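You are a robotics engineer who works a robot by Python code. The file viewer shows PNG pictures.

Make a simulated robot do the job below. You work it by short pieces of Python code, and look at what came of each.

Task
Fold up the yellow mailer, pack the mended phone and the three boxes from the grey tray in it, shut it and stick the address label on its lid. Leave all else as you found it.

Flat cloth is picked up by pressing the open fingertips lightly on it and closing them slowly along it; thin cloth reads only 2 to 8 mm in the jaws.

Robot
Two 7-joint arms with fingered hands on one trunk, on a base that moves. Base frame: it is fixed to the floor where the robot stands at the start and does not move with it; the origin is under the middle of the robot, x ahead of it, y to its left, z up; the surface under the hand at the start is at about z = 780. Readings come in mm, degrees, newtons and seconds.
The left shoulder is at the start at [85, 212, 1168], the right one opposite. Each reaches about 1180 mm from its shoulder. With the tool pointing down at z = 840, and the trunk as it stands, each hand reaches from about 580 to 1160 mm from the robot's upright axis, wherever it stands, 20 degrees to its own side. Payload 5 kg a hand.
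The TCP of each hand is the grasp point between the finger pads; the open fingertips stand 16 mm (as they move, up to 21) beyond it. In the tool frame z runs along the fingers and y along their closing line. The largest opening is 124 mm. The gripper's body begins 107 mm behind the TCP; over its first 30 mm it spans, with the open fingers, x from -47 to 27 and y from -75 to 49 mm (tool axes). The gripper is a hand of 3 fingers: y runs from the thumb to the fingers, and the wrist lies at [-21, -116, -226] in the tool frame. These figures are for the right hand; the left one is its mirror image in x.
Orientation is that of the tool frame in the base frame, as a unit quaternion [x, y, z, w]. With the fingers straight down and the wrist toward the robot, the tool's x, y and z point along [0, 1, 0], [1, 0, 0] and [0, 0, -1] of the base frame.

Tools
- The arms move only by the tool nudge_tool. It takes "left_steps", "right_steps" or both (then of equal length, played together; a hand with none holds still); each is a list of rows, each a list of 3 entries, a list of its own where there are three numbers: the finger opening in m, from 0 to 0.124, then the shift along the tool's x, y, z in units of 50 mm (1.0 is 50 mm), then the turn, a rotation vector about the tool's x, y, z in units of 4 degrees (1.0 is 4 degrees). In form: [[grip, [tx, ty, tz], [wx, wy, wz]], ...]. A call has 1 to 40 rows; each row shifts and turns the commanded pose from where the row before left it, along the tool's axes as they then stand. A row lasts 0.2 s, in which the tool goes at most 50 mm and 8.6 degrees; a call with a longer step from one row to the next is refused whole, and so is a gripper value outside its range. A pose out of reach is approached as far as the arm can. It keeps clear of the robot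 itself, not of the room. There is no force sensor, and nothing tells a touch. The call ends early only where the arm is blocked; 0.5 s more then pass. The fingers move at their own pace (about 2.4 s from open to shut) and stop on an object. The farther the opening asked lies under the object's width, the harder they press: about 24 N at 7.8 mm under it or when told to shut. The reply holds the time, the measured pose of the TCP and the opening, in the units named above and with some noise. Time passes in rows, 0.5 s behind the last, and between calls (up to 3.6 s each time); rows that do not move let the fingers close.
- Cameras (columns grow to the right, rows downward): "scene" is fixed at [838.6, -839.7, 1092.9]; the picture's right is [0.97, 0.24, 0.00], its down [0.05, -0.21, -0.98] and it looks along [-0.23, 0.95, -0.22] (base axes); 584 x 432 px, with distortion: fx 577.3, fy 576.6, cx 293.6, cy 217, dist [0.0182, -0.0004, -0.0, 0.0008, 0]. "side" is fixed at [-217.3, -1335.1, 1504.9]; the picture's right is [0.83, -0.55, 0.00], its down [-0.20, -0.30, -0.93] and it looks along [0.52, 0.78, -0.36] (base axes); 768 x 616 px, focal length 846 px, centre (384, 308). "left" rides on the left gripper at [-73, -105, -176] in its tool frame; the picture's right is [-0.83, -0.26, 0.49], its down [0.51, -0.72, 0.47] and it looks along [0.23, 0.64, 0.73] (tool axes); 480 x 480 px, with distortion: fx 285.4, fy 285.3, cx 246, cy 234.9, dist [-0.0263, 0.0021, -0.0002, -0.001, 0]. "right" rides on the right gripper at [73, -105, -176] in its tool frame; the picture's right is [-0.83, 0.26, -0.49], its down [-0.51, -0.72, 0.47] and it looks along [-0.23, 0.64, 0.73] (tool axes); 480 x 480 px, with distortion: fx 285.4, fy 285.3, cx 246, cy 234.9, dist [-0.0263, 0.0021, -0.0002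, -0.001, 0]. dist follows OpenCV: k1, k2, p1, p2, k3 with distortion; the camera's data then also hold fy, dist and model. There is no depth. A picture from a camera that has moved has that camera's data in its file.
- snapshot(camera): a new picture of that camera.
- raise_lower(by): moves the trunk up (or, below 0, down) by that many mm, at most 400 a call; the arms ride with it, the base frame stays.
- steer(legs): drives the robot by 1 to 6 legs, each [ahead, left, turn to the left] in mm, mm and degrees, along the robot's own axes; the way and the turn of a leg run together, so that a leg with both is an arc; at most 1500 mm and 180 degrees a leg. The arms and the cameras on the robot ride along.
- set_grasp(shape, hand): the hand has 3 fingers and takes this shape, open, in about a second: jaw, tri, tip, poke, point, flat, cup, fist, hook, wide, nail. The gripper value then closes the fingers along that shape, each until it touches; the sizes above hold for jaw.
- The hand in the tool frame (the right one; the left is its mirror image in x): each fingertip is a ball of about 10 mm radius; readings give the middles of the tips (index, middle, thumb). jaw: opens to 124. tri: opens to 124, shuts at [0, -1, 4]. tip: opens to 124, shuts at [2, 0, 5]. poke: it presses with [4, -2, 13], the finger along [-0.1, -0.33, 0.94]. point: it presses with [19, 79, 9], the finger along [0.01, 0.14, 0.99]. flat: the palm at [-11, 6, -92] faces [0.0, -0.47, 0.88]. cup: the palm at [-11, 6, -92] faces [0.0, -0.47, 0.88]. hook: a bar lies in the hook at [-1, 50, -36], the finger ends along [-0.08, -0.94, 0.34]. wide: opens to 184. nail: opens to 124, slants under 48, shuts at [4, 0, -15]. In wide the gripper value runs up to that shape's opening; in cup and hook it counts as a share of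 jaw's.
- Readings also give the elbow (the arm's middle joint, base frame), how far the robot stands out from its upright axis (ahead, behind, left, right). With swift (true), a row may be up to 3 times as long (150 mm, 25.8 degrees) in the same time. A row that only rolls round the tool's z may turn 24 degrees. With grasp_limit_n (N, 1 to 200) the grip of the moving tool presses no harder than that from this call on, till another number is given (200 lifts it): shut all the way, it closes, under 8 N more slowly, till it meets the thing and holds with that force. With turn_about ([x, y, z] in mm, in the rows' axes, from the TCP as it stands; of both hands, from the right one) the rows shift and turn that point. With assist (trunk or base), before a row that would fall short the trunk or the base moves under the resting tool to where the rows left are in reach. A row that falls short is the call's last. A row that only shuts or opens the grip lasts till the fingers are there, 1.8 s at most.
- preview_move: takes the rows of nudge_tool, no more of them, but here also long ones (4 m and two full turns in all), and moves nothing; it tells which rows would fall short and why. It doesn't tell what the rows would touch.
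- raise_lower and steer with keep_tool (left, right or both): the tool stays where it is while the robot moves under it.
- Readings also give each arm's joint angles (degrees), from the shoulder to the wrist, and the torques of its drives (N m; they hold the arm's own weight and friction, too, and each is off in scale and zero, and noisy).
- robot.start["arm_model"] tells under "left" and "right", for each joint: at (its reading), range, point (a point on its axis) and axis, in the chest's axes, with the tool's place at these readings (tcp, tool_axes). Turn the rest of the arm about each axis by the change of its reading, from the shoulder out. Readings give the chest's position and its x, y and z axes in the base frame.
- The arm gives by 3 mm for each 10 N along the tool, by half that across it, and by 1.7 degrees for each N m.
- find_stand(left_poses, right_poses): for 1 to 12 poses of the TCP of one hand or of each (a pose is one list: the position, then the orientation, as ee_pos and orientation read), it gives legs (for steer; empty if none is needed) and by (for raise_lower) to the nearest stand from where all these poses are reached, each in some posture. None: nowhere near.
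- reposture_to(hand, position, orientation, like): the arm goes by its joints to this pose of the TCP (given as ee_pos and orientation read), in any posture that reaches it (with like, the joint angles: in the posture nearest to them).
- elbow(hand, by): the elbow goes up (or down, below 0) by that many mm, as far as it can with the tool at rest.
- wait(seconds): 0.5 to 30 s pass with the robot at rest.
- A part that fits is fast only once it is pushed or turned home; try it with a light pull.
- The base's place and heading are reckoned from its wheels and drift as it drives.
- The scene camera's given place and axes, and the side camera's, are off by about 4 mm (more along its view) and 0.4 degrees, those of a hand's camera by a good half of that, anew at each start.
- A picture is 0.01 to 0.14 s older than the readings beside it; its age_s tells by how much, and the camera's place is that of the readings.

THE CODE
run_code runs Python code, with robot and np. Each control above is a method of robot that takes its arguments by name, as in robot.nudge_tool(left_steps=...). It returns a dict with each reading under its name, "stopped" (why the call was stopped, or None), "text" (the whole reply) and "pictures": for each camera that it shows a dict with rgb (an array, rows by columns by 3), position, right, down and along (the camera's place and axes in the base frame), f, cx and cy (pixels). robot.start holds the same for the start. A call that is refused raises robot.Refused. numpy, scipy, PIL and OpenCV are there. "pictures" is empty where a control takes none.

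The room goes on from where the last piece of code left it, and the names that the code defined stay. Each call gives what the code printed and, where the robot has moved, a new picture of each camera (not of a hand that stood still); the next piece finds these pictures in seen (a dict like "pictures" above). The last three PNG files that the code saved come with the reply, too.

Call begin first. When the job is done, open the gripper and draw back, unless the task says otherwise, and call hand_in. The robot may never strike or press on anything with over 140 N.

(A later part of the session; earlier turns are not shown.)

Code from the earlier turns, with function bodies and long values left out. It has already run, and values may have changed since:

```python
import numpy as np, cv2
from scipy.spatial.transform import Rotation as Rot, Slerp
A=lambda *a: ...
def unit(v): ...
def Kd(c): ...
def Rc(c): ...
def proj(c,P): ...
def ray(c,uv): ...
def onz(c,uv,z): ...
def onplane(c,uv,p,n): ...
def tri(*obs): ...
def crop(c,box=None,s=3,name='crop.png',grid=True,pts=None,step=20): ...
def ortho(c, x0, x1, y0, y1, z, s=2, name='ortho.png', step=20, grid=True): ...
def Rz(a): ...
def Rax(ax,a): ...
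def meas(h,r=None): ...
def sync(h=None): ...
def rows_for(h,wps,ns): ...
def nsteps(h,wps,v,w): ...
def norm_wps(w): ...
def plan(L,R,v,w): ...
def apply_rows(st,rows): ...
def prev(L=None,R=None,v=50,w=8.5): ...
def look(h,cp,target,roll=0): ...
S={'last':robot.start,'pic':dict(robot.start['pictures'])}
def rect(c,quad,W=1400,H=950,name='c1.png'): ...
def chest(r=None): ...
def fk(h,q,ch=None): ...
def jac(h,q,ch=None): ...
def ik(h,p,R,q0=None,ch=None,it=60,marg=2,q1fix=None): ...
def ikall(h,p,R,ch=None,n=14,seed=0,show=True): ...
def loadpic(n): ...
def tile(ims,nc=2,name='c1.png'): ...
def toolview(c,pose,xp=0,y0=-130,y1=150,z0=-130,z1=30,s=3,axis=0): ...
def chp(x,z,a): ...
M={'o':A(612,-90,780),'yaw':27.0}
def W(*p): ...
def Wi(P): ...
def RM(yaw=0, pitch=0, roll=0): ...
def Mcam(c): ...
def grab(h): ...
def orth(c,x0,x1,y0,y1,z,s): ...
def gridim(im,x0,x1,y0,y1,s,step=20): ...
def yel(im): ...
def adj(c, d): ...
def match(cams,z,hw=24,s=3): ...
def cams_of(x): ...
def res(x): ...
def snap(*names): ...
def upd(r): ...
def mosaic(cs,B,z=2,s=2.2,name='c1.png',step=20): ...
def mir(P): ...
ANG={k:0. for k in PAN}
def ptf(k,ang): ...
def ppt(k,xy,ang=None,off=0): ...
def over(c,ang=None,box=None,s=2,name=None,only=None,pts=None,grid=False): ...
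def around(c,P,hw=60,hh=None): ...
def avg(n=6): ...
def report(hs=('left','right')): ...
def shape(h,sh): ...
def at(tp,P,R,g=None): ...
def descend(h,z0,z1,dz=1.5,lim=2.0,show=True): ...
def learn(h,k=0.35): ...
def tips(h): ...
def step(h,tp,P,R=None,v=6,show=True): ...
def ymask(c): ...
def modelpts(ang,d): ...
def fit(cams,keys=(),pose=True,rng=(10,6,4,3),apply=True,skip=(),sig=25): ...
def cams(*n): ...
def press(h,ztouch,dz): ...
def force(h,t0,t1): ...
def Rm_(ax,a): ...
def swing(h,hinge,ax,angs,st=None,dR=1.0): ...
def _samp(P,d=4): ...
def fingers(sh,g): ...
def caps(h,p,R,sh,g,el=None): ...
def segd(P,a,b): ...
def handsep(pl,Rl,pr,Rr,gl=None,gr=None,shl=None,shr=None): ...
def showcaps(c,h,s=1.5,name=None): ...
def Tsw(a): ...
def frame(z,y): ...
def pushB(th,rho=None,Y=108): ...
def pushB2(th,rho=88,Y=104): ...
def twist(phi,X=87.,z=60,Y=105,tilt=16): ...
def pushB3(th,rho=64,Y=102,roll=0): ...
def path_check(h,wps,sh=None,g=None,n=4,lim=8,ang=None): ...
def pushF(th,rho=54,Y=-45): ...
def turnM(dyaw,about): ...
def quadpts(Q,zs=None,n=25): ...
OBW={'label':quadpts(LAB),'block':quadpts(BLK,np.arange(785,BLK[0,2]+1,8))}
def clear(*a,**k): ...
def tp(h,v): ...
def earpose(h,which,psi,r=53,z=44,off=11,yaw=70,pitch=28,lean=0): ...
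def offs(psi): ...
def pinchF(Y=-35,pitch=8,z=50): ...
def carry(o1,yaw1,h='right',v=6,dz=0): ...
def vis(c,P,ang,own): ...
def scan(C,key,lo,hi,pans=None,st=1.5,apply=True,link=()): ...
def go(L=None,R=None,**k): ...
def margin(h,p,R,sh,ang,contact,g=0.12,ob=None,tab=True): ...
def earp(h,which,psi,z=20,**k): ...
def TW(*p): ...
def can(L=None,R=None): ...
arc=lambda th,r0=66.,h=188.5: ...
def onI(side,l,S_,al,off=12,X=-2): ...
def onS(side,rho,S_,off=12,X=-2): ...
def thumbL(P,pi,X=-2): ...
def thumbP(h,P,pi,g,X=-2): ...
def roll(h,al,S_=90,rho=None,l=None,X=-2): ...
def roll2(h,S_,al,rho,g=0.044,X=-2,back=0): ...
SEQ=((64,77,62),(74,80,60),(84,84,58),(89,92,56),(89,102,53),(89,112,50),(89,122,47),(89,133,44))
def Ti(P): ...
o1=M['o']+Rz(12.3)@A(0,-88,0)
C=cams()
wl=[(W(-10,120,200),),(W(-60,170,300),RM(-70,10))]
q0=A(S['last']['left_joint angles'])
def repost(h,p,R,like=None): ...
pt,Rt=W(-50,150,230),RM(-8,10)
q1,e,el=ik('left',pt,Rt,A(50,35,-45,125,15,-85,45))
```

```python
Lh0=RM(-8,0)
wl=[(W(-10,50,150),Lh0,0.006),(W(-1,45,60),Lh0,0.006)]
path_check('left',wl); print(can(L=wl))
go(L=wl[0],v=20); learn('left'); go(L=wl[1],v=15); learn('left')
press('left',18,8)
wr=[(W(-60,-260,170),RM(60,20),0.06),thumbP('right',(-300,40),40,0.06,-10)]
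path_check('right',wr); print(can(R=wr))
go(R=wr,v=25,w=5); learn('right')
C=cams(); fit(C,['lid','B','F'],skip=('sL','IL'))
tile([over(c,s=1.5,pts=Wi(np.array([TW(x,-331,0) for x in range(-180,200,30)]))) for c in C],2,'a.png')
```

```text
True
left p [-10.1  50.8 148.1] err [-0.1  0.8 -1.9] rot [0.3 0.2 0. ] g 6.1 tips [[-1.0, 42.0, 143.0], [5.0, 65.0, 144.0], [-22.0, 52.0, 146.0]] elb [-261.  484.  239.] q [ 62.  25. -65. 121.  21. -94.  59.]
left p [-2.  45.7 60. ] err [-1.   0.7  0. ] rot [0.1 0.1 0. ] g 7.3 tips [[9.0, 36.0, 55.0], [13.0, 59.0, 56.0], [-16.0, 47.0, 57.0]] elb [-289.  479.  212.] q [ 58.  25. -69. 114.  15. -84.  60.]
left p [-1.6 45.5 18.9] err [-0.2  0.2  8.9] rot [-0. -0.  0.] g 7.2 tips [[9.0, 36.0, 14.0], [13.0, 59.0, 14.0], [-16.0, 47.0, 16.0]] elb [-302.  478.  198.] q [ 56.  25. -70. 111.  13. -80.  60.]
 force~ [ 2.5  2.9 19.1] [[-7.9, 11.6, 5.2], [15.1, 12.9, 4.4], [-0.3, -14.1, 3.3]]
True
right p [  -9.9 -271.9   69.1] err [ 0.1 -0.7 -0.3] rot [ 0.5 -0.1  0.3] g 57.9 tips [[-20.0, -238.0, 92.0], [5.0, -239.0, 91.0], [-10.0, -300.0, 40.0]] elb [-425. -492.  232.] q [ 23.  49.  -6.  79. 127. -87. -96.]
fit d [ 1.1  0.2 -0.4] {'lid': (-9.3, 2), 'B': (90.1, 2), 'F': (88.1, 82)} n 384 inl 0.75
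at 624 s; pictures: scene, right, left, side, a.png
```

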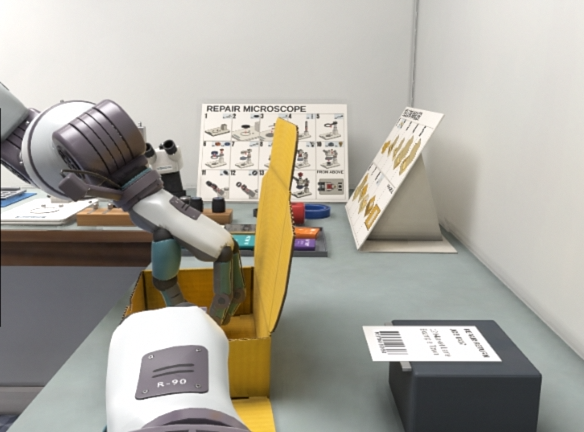

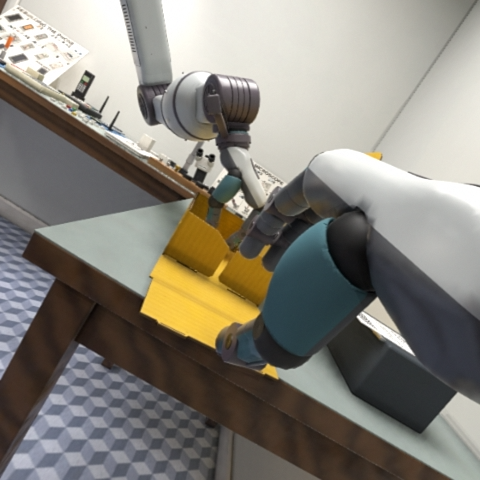

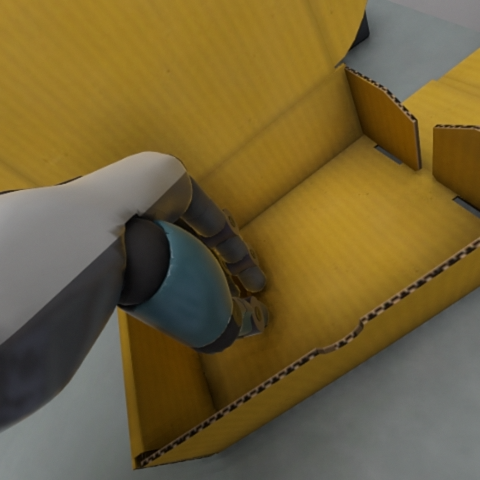

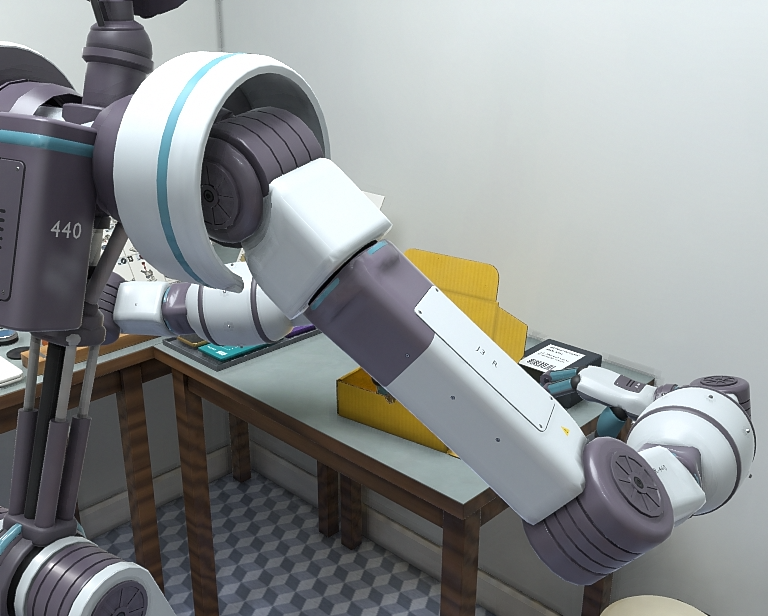

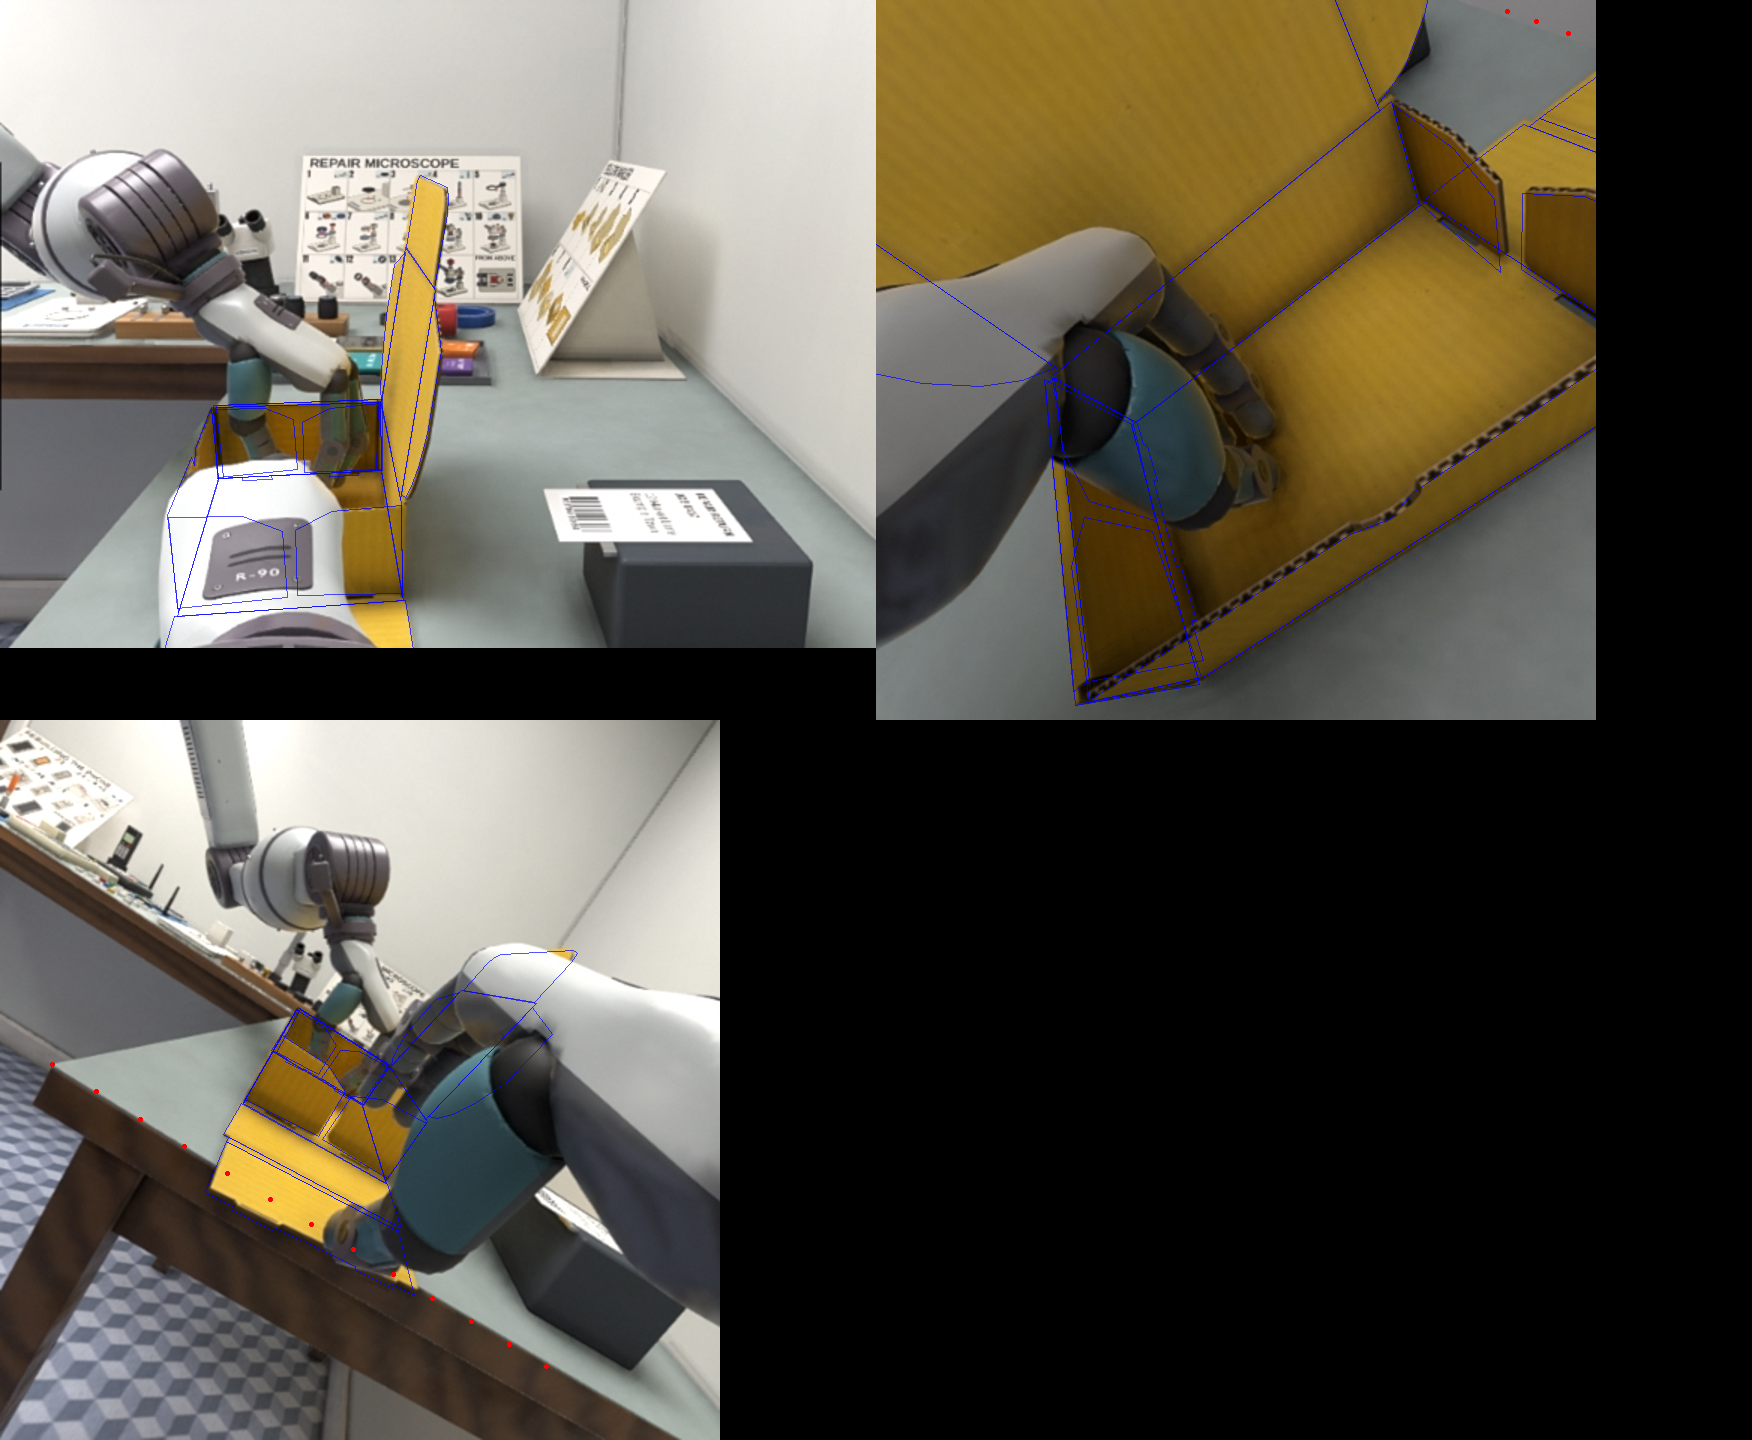

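```python
g=0.036
SW=[(12,3,57,42),(30,12,52,46),(50,20,50,50),(70,28,48,50),(89,36,48,50),(90,55,48,48),(90,75,48,44),(90,90,48,40),(86,104,48,36)]
pre=[thumbP('right',(-290,-18),42,g,-10),thumbP('right',(-257,-18),42,g,-10),thumbP('right',(-256,8),42,g,-10)]
sw=[thumbP('right',onI('R',l,s,a),pi,g,-6) for s,a,l,pi in SW]
EX={n:Wi(P) for n,P in OBW.items()}
for (s,a,l,pi),w in zip(SW,sw):
    print(onI('R',l,s,a).round(0),handsep(S['left'][0],S['left'][1],w[0],w[1],gr=g),end=' ')
    clear('right',w[0],w[1],'jaw',g,{'SR':s,'sR':a/2,'IR':a/2},extra=EX)
for w in pre: clear('right',w[0],w[1],'jaw',g,extra=EX)
print(can(R=pre+sw))
```

```text
[  -2. -248.   20.] (204, 'palm', 'md1') right [  -6. -230.   43.] th1-IR:6 th2-IR:-4 
[  -2. -228.   66.] (185, 'palm', 'md1') right [  -6. -211.   89.] th1-IR:10 th2-IR:-1 
[  -2. -192.  103.] (151, 'cam', 'ix2') right [  -6. -176.  128.] th2-IR:-0 
[  -2. -145.  122.] (112, 'cam', 'ix2') right [  -6. -130.  147.] th2-IR:-0 
[ -2. -97. 123.] (71, 'palm', 'ix2') right [ -6. -81. 148.] th2-IR:0 
[ -2. -80. 114.] (51, 'palm', 'ix2') right [ -6. -63. 138.] th2-IR:1 
[ -2. -68. 100.] (32, 'palm', 'md2') right [ -6. -50. 123.] th2-IR:1 
[ -2. -63.  87.] (19, 'palm', 'md1') right [ -6. -43. 109.] th2-IR:1 
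[ -2. -66.  78.] (16, 'palm', 'md1') right [ -6. -45.  99.] th1-IR:13 th2-IR:1 
right [ -10. -271.    4.] th0-table:2 th1-table:-14 th2-table:-28 ix2-IR:7 md2-IR:7 
right [ -10. -238.    4.] th0-table:2 th1-IR:10 th2-IR:3 ix2-IR:7 md2-IR:7 
right [ -10. -237.   30.] th1-table:12 th2-IR:-4 
True
at 624 s; pictures: scene, side
```

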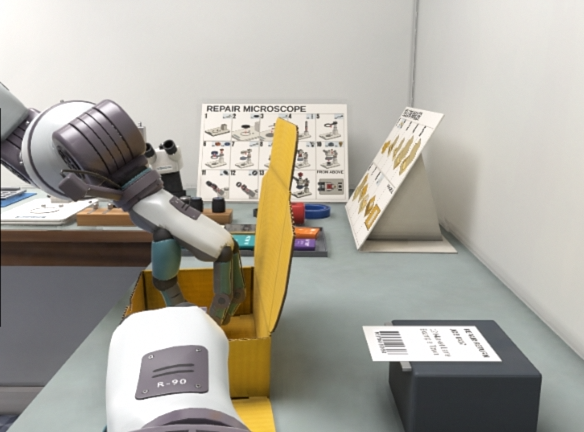

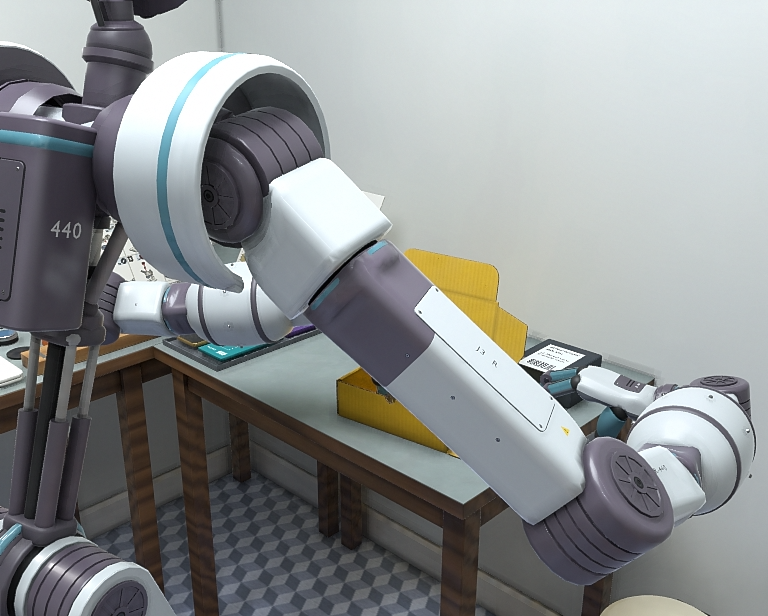

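```python
go(R=thumbP('right',(-295,10),42,g,-10),v=12,quiet=True)
go(R=pre[:2],v=8)
c1=snap('right')
go(R=[pre[2]]+sw[:2],v=7)
ANG.update(SR=30,sR=6,IR=6)
C=cams()
tile([over(c,s=1.5) for c in C]+[crop(c1,None,1.5,None,False)],2,'a.png')
```

```text
right p [ -10.  -238.7    4.9] err [ 0.  -0.6  0.5] rot [-0.4 -0.1 -0.1] g 36.5 tips [[-19.0, -214.0, 19.0], [6.0, -214.0, 20.0], [-10.0, -259.0, -17.0]] elb [-415. -464.  206.] q [  24.   44.  -10.   74.  125.  -86. -101.]
right p [  -6.2 -212.2   88.8] err [-0.2 -1.5 -0.6] rot [-0.3 -0.2 -0.2] g 37.4 tips [[-16.0, -189.0, 105.0], [9.0, -189.0, 105.0], [-6.0, -231.0, 66.0]] elb [-423. -475.  216.] q [ 23.  46.  -6.  84. 129. -83. -93.]
at 631 s; pictures: scene, right, side, a.png
```

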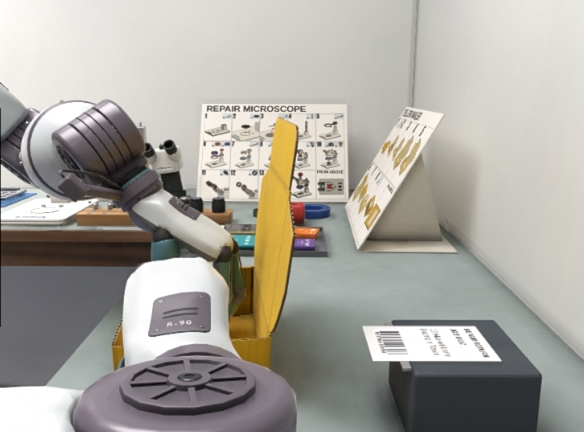

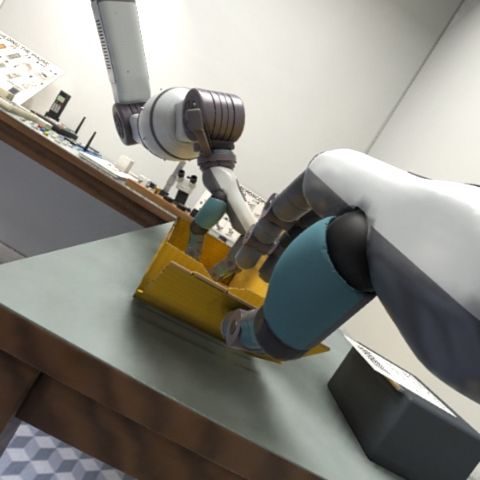

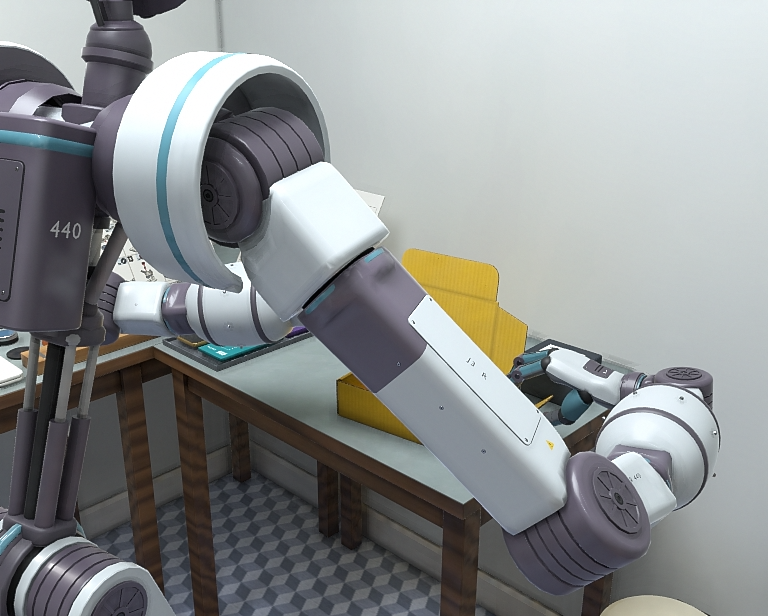

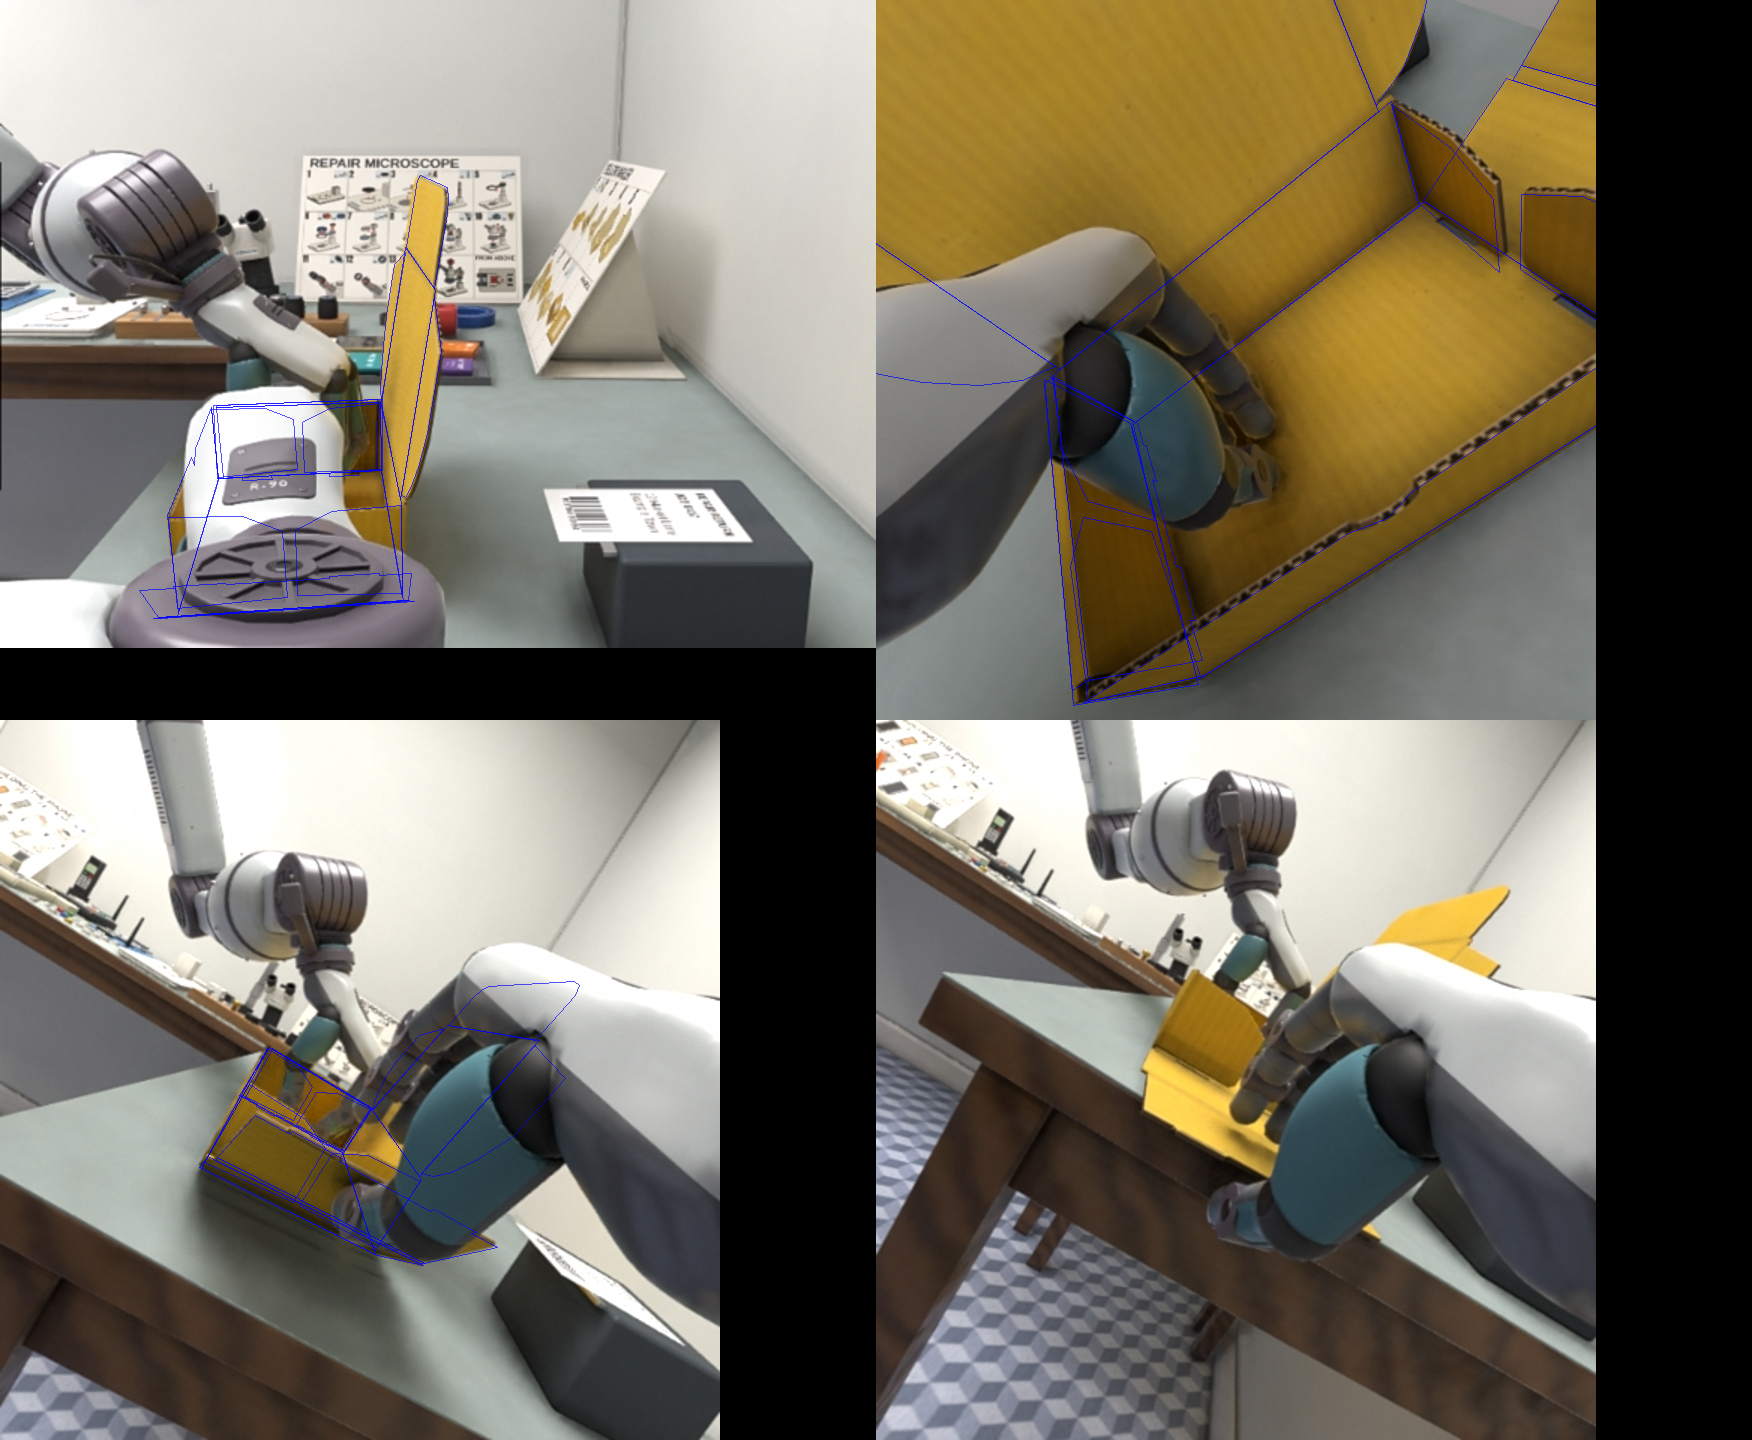

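```python
go(R=sw[2:5],v=8)
ANG.update(SR=88,sR=19,IR=19)
C=cams(); fit(C[1:],['SR','sR','IR'],skip=('sL','IL'),sig=8)
tile([over(c,s=1.5) for c in C],2,'a.png'); report(['left'])
```

```text
right p [ -5.8 -82.7 148. ] err [ 0.2 -1.3 -0.2] rot [-0.3  0.  -0.2] g 37.7 tips [[-15.0, -61.0, 166.0], [10.0, -60.0, 166.0], [-6.0, -99.0, 123.0]] elb [-410. -449.  190.] q [ 25.  42. -11.  96. 127. -72. -83.]
fit d [-1.4  1.1  0.5] {'SR': (87.4, 22), 'sR': (32.2, 2), 'IR': (-6.2, 12)} n 361 inl 0.67
left p [ 0.5 43.9 18.9] err [ 1.5 -0.1  8.9] rot [-0.1  0.2  0. ] g 9.5 tips [[11.0, 34.0, 14.0], [15.0, 57.0, 14.0], [-15.0, 46.0, 16.0]] elb [-302.  479.  199.] q [ 56.  25. -70. 111.  13. -80.  60.]
at 636 s; pictures: scene, right, side, a.png
```

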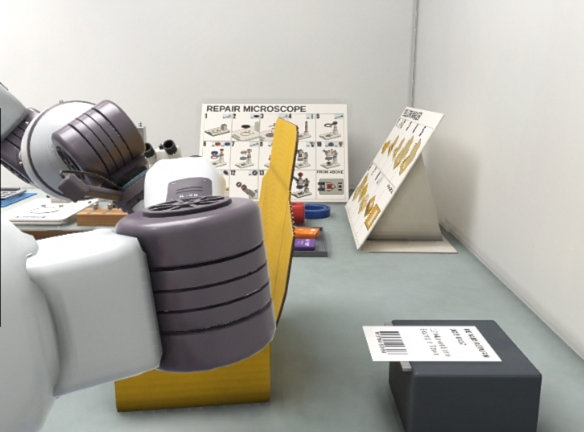

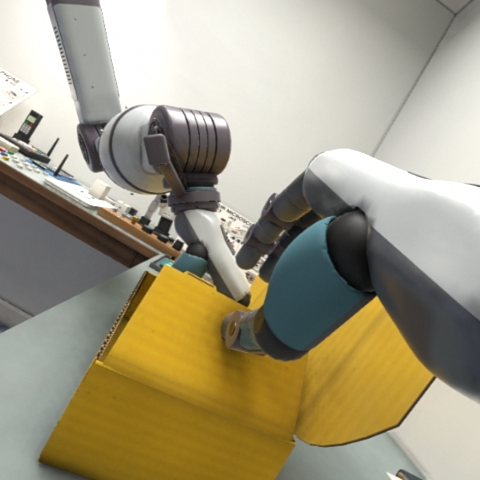

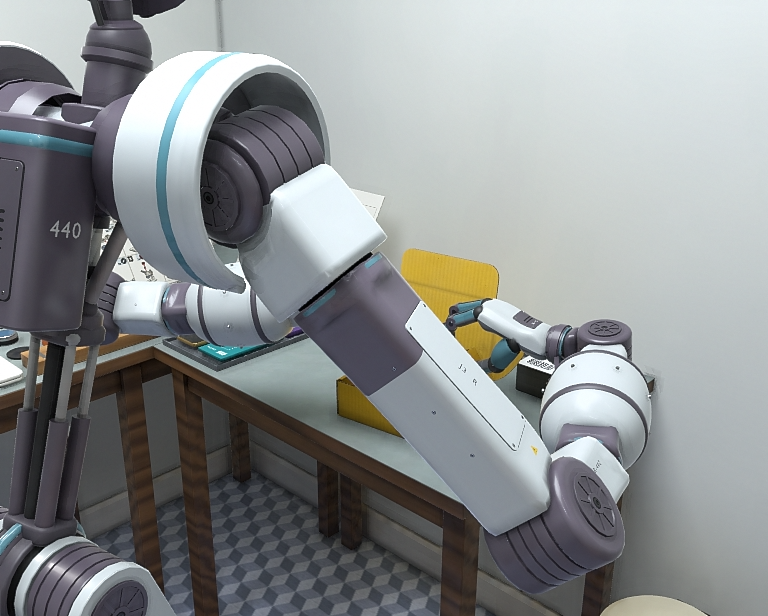

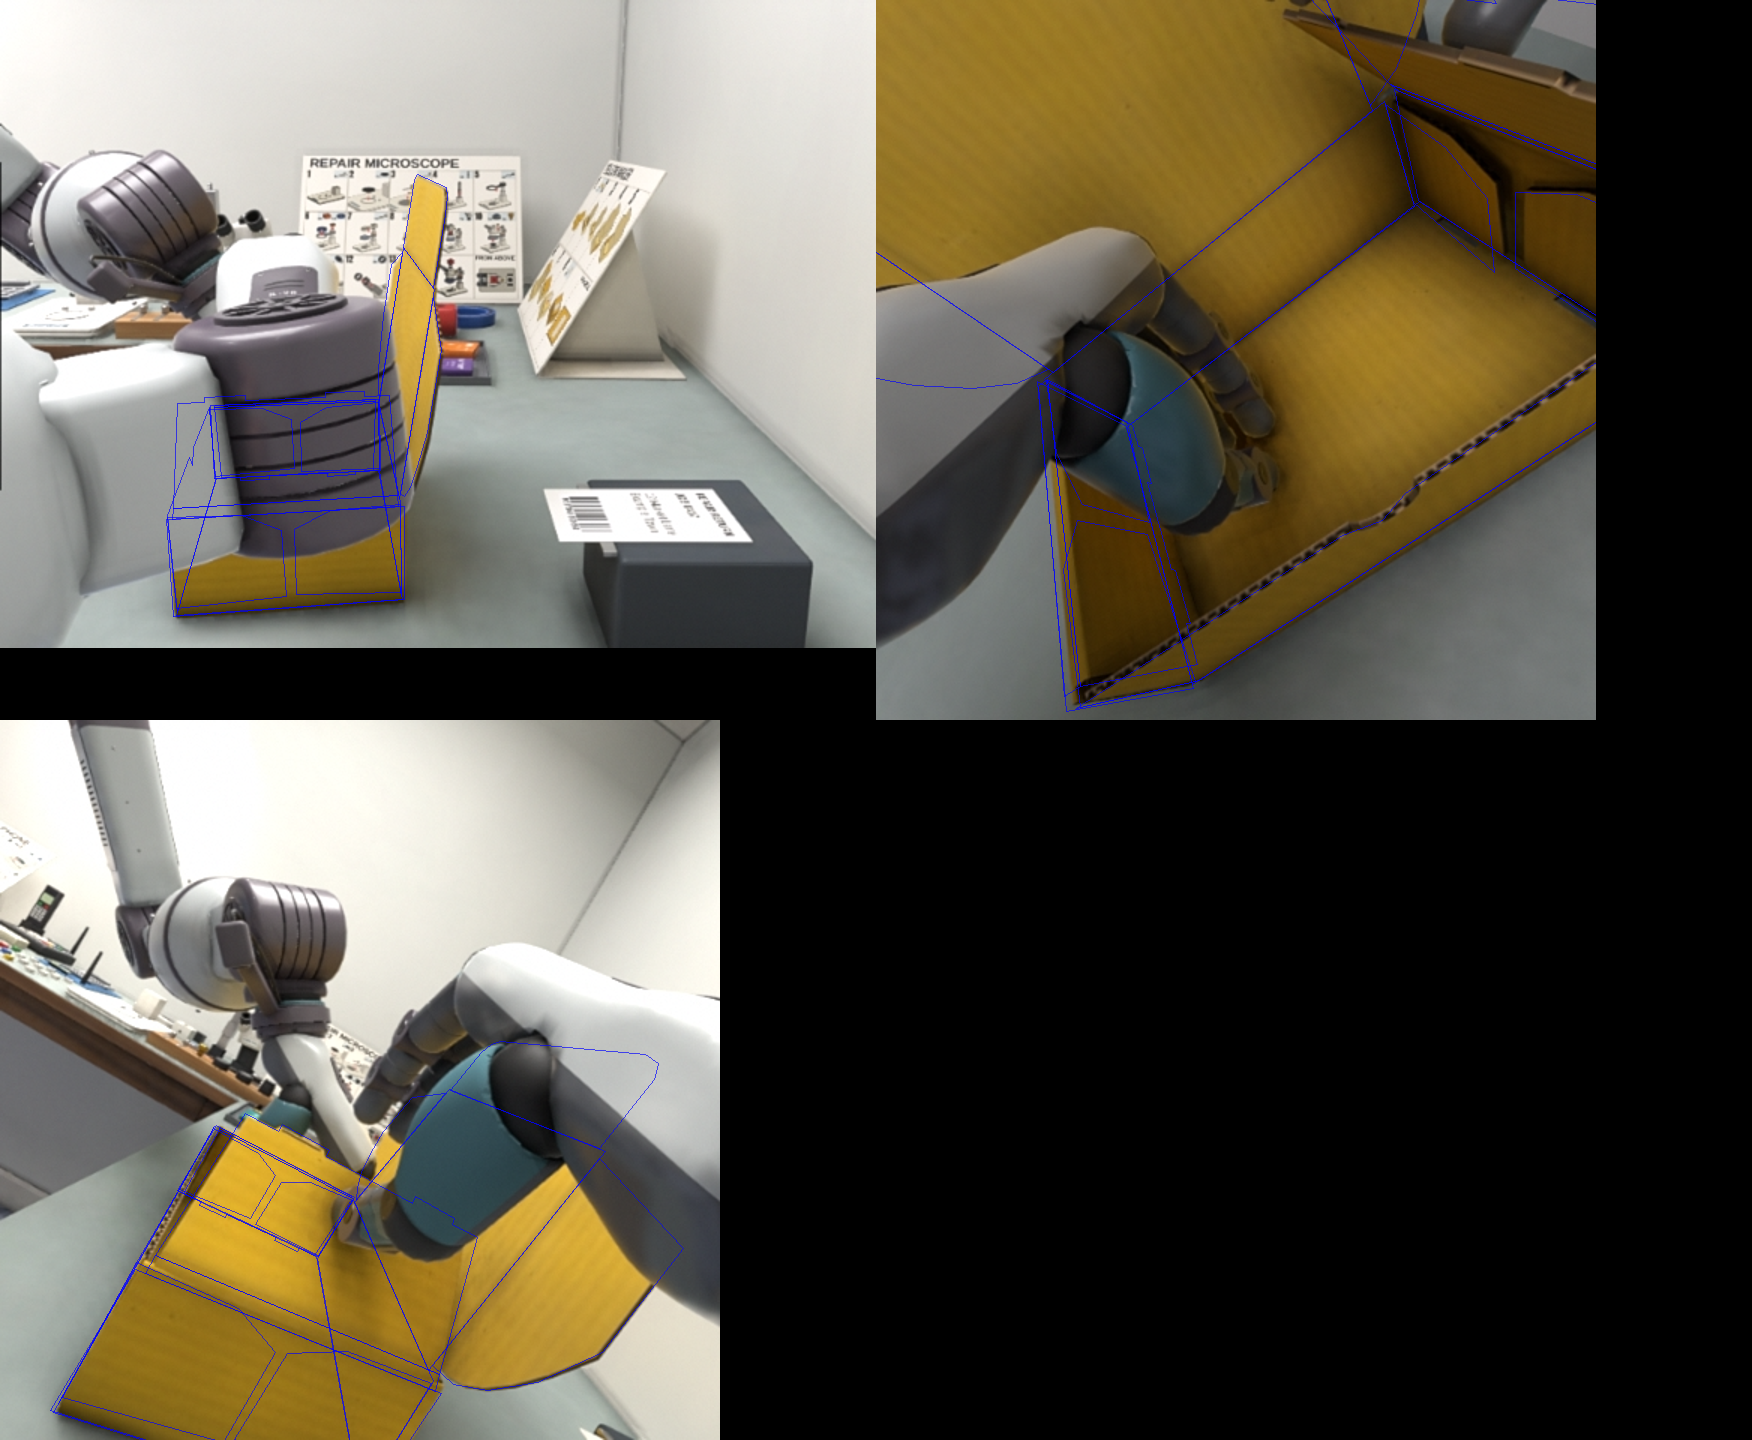

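```python
M['yaw']-=0.5; M['o']=W(1.4,-1.1,0)
go(R=sw[5:],v=6)
ANG.update(SR=86,sR=52,IR=52)
C1=cams()
back=[thumbP('right',(-85,125),38,g,-6),thumbP('right',(-135,150),32,g,-4)]
go(R=back,v=8)
ANG.update(SR=64,sR=38,IR=38)
C=cams()
tile([over(c,s=1.5,ang=dict(ANG,SR=86,sR=52,IR=52)) for c in C1[1:]]+[over(c,s=1.5) for c in C[1:]],2,'a.png'); report(['left'])
```

```text
right p [ -5.7 -45.4  98.4] err [ 0.2 -0.8 -0.4] rot [-0.1 -0.  -0.2] g 38.4 tips [[-15.0, -20.0, 110.0], [10.0, -19.0, 111.0], [-6.0, -66.0, 80.0]] elb [-391. -452.  201.] q [ 29.  43. -20. 100. 113. -66. -76.]
right p [  -3.1 -113.6  167.6] err [ 0.9 -1.1 -1.2] rot [-0.  -0.1 -0.4] g 35.9 tips [[-12.0, -87.0, 178.0], [13.0, -87.0, 178.0], [-3.0, -136.0, 150.0]] elb [-388. -500.  250.] q [ 30.  51. -15. 104. 116. -69. -71.]
left p [-1.7 44.1 19.7] err [ 1.1 -1.1  9.7] rot [-0.2  0.1  0. ] g 6.9 tips [[8.0, 34.0, 14.0], [13.0, 58.0, 16.0], [-16.0, 46.0, 16.0]] elb [-310.  478.  202.] q [ 56.  25. -70. 110.  13. -80.  60.]
at 642 s; pictures: scene, right, side, a.png
```

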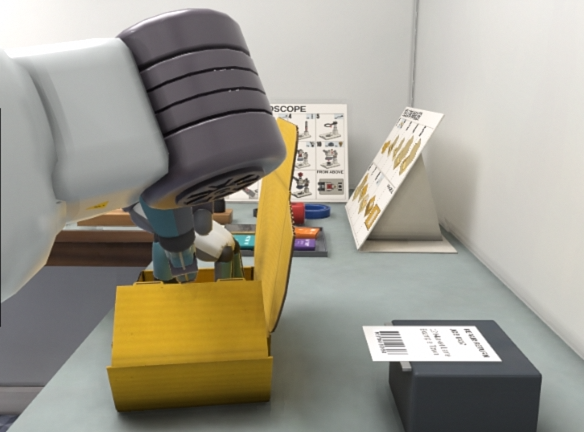

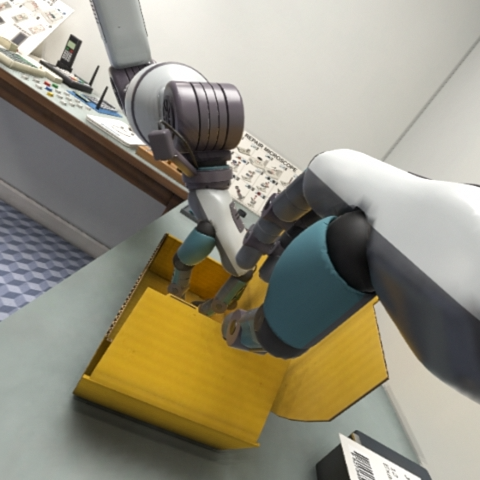

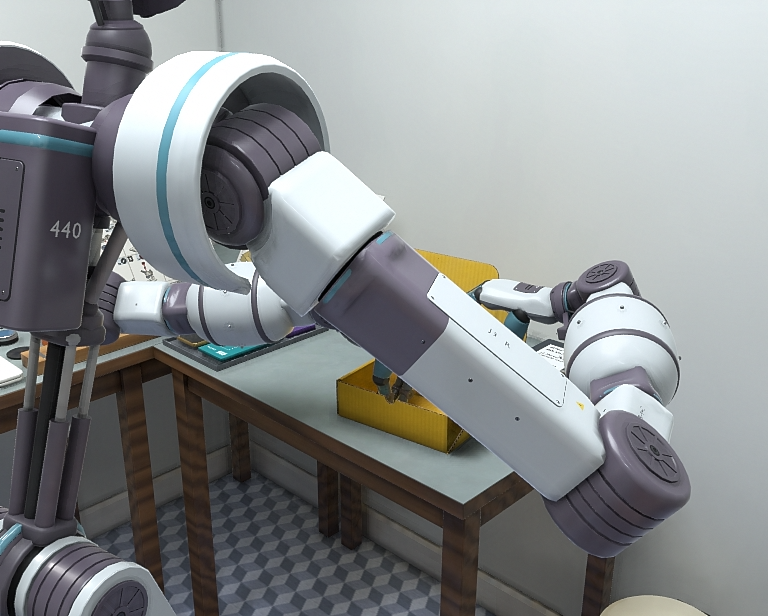

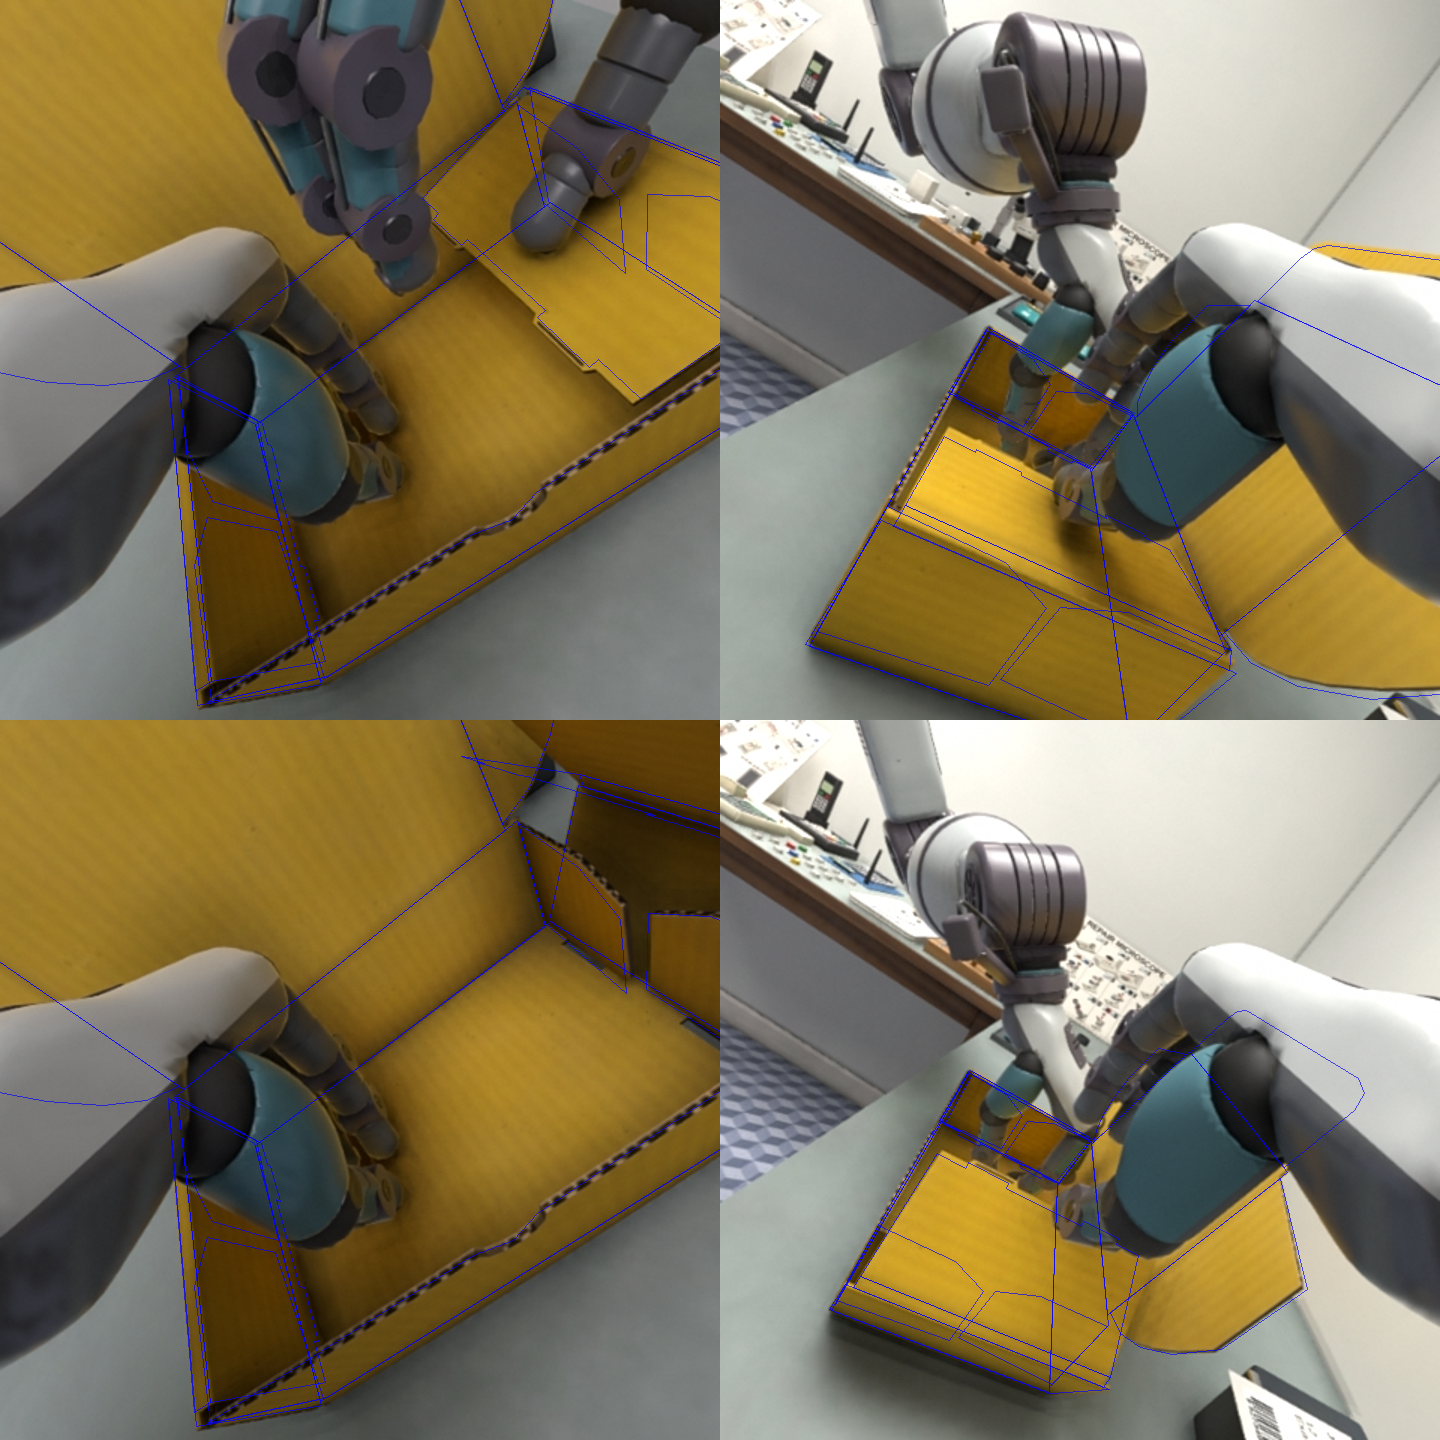

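```python
ANG.update(sR=33,IR=33,eBR=89)
fit(C,['SR','IR','lid'],skip=('sL','IL'),sig=10,rng=(8,5,3,3))
al0=ANG['sR']+ANG['IR']; S0=ANG['SR']
SEQR=((S0,al0,62),(74,al0+5,60),(84,82,58))+SEQ[3:]
for s in SEQR:
    w,pi,l=roll2('right',*s); print(np.round(s),Wi(w[0]).round(0),round(pi),round(l),'wristT',Ti(w[0]+w[1]@A(-21,-116,-226)).round(0),handsep(S['left'][0],S['left'][1],w[0],w[1],gr=.044),end=' ')
    clear('right',w[0],w[1],'jaw',0.044,{'SR':s[0],'sR':s[1]/2,'IR':s[1]/2},extra={n:Wi(P) for n,P in OBW.items()})
w0=[roll2('right',*SEQR[0],back=b)[0] for b in (45,15)]; w0[0]=(w0[0][0]+A(0,0,15),w0[0][1],w0[0][2])
path_check('right',w0); print(can(R=w0+[roll2('right',*s)[0] for s in SEQR]))
tile([over(c,s=1.5) for c in C],2,'a.png')
```

```text
fit d [-1.4  0.2  0.2] {'SR': (65.0, 47), 'IR': (28.3, 17), 'lid': (-9.8, 3)} n 524 inl 0.88
[65. 61. 62.] [  -2. -145.   84.] 69 42 wristT [  46. -486.   56.] (129, 'palm', 'md2') right [  -2. -145.   84.] th2-SR:-0 ix2-IR:1 md2-IR:2 w6-table:4 bulge-table:6 
[74. 66. 60.] [  -2. -130.   86.] 58 41 wristT [  44. -472.  106.] (110, 'palm', 'md2') right [  -2. -130.   86.] th2-SR:-0 ix2-IR:1 md2-IR:2 
[84 82 58] [  -2. -110.   81.] 39 40 wristT [  37. -432.  185.] (77, 'palm', 'md1') right [  -2. -110.   81.] th2-SR:-0 ix2-IR:1 md2-IR:1 
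[89 92 56] [  -2. -101.   76.] 28 40 wristT [  32. -401.  220.] (63, 'palm', 'md1') right [  -2. -101.   76.] th2-SR:-0 ix2-IR:1 md2-IR:1 
[ 89 102  53] [  -2. -100.   71.] 24 41 wristT [  30. -387.  231.] (59, 'palm', 'md1') right [  -2. -100.   71.] th2-SR:-0 ix2-IR:1 md2-IR:1 
[ 89 112  50] [ -2. -98.  65.] 19 42 wristT [  28. -370.  242.] (52, 'palm', 'md0') right [ -2. -98.  65.] th2-SR:-0 ix2-IR:1 md2-IR:1 
[ 89 122  47] [ -2. -97.  59.] 12 46 wristT [  24. -349.  255.] (44, 'palm', 'md0') right [ -2. -97.  59.] th1-SR:13 th2-SR:-0 ix2-IR:1 md2-IR:1 
[ 89 133  44] [ -2. -96.  51.] 3 51 wristT [  19. -315.  270.] (36, 'palm', 'md0') right [ -2. -96.  51.] th1-SR:8 th2-SR:-0 ix2-IR:1 md2-IR:1 
True
at 642 s; pictures: scene, side, a.png
```

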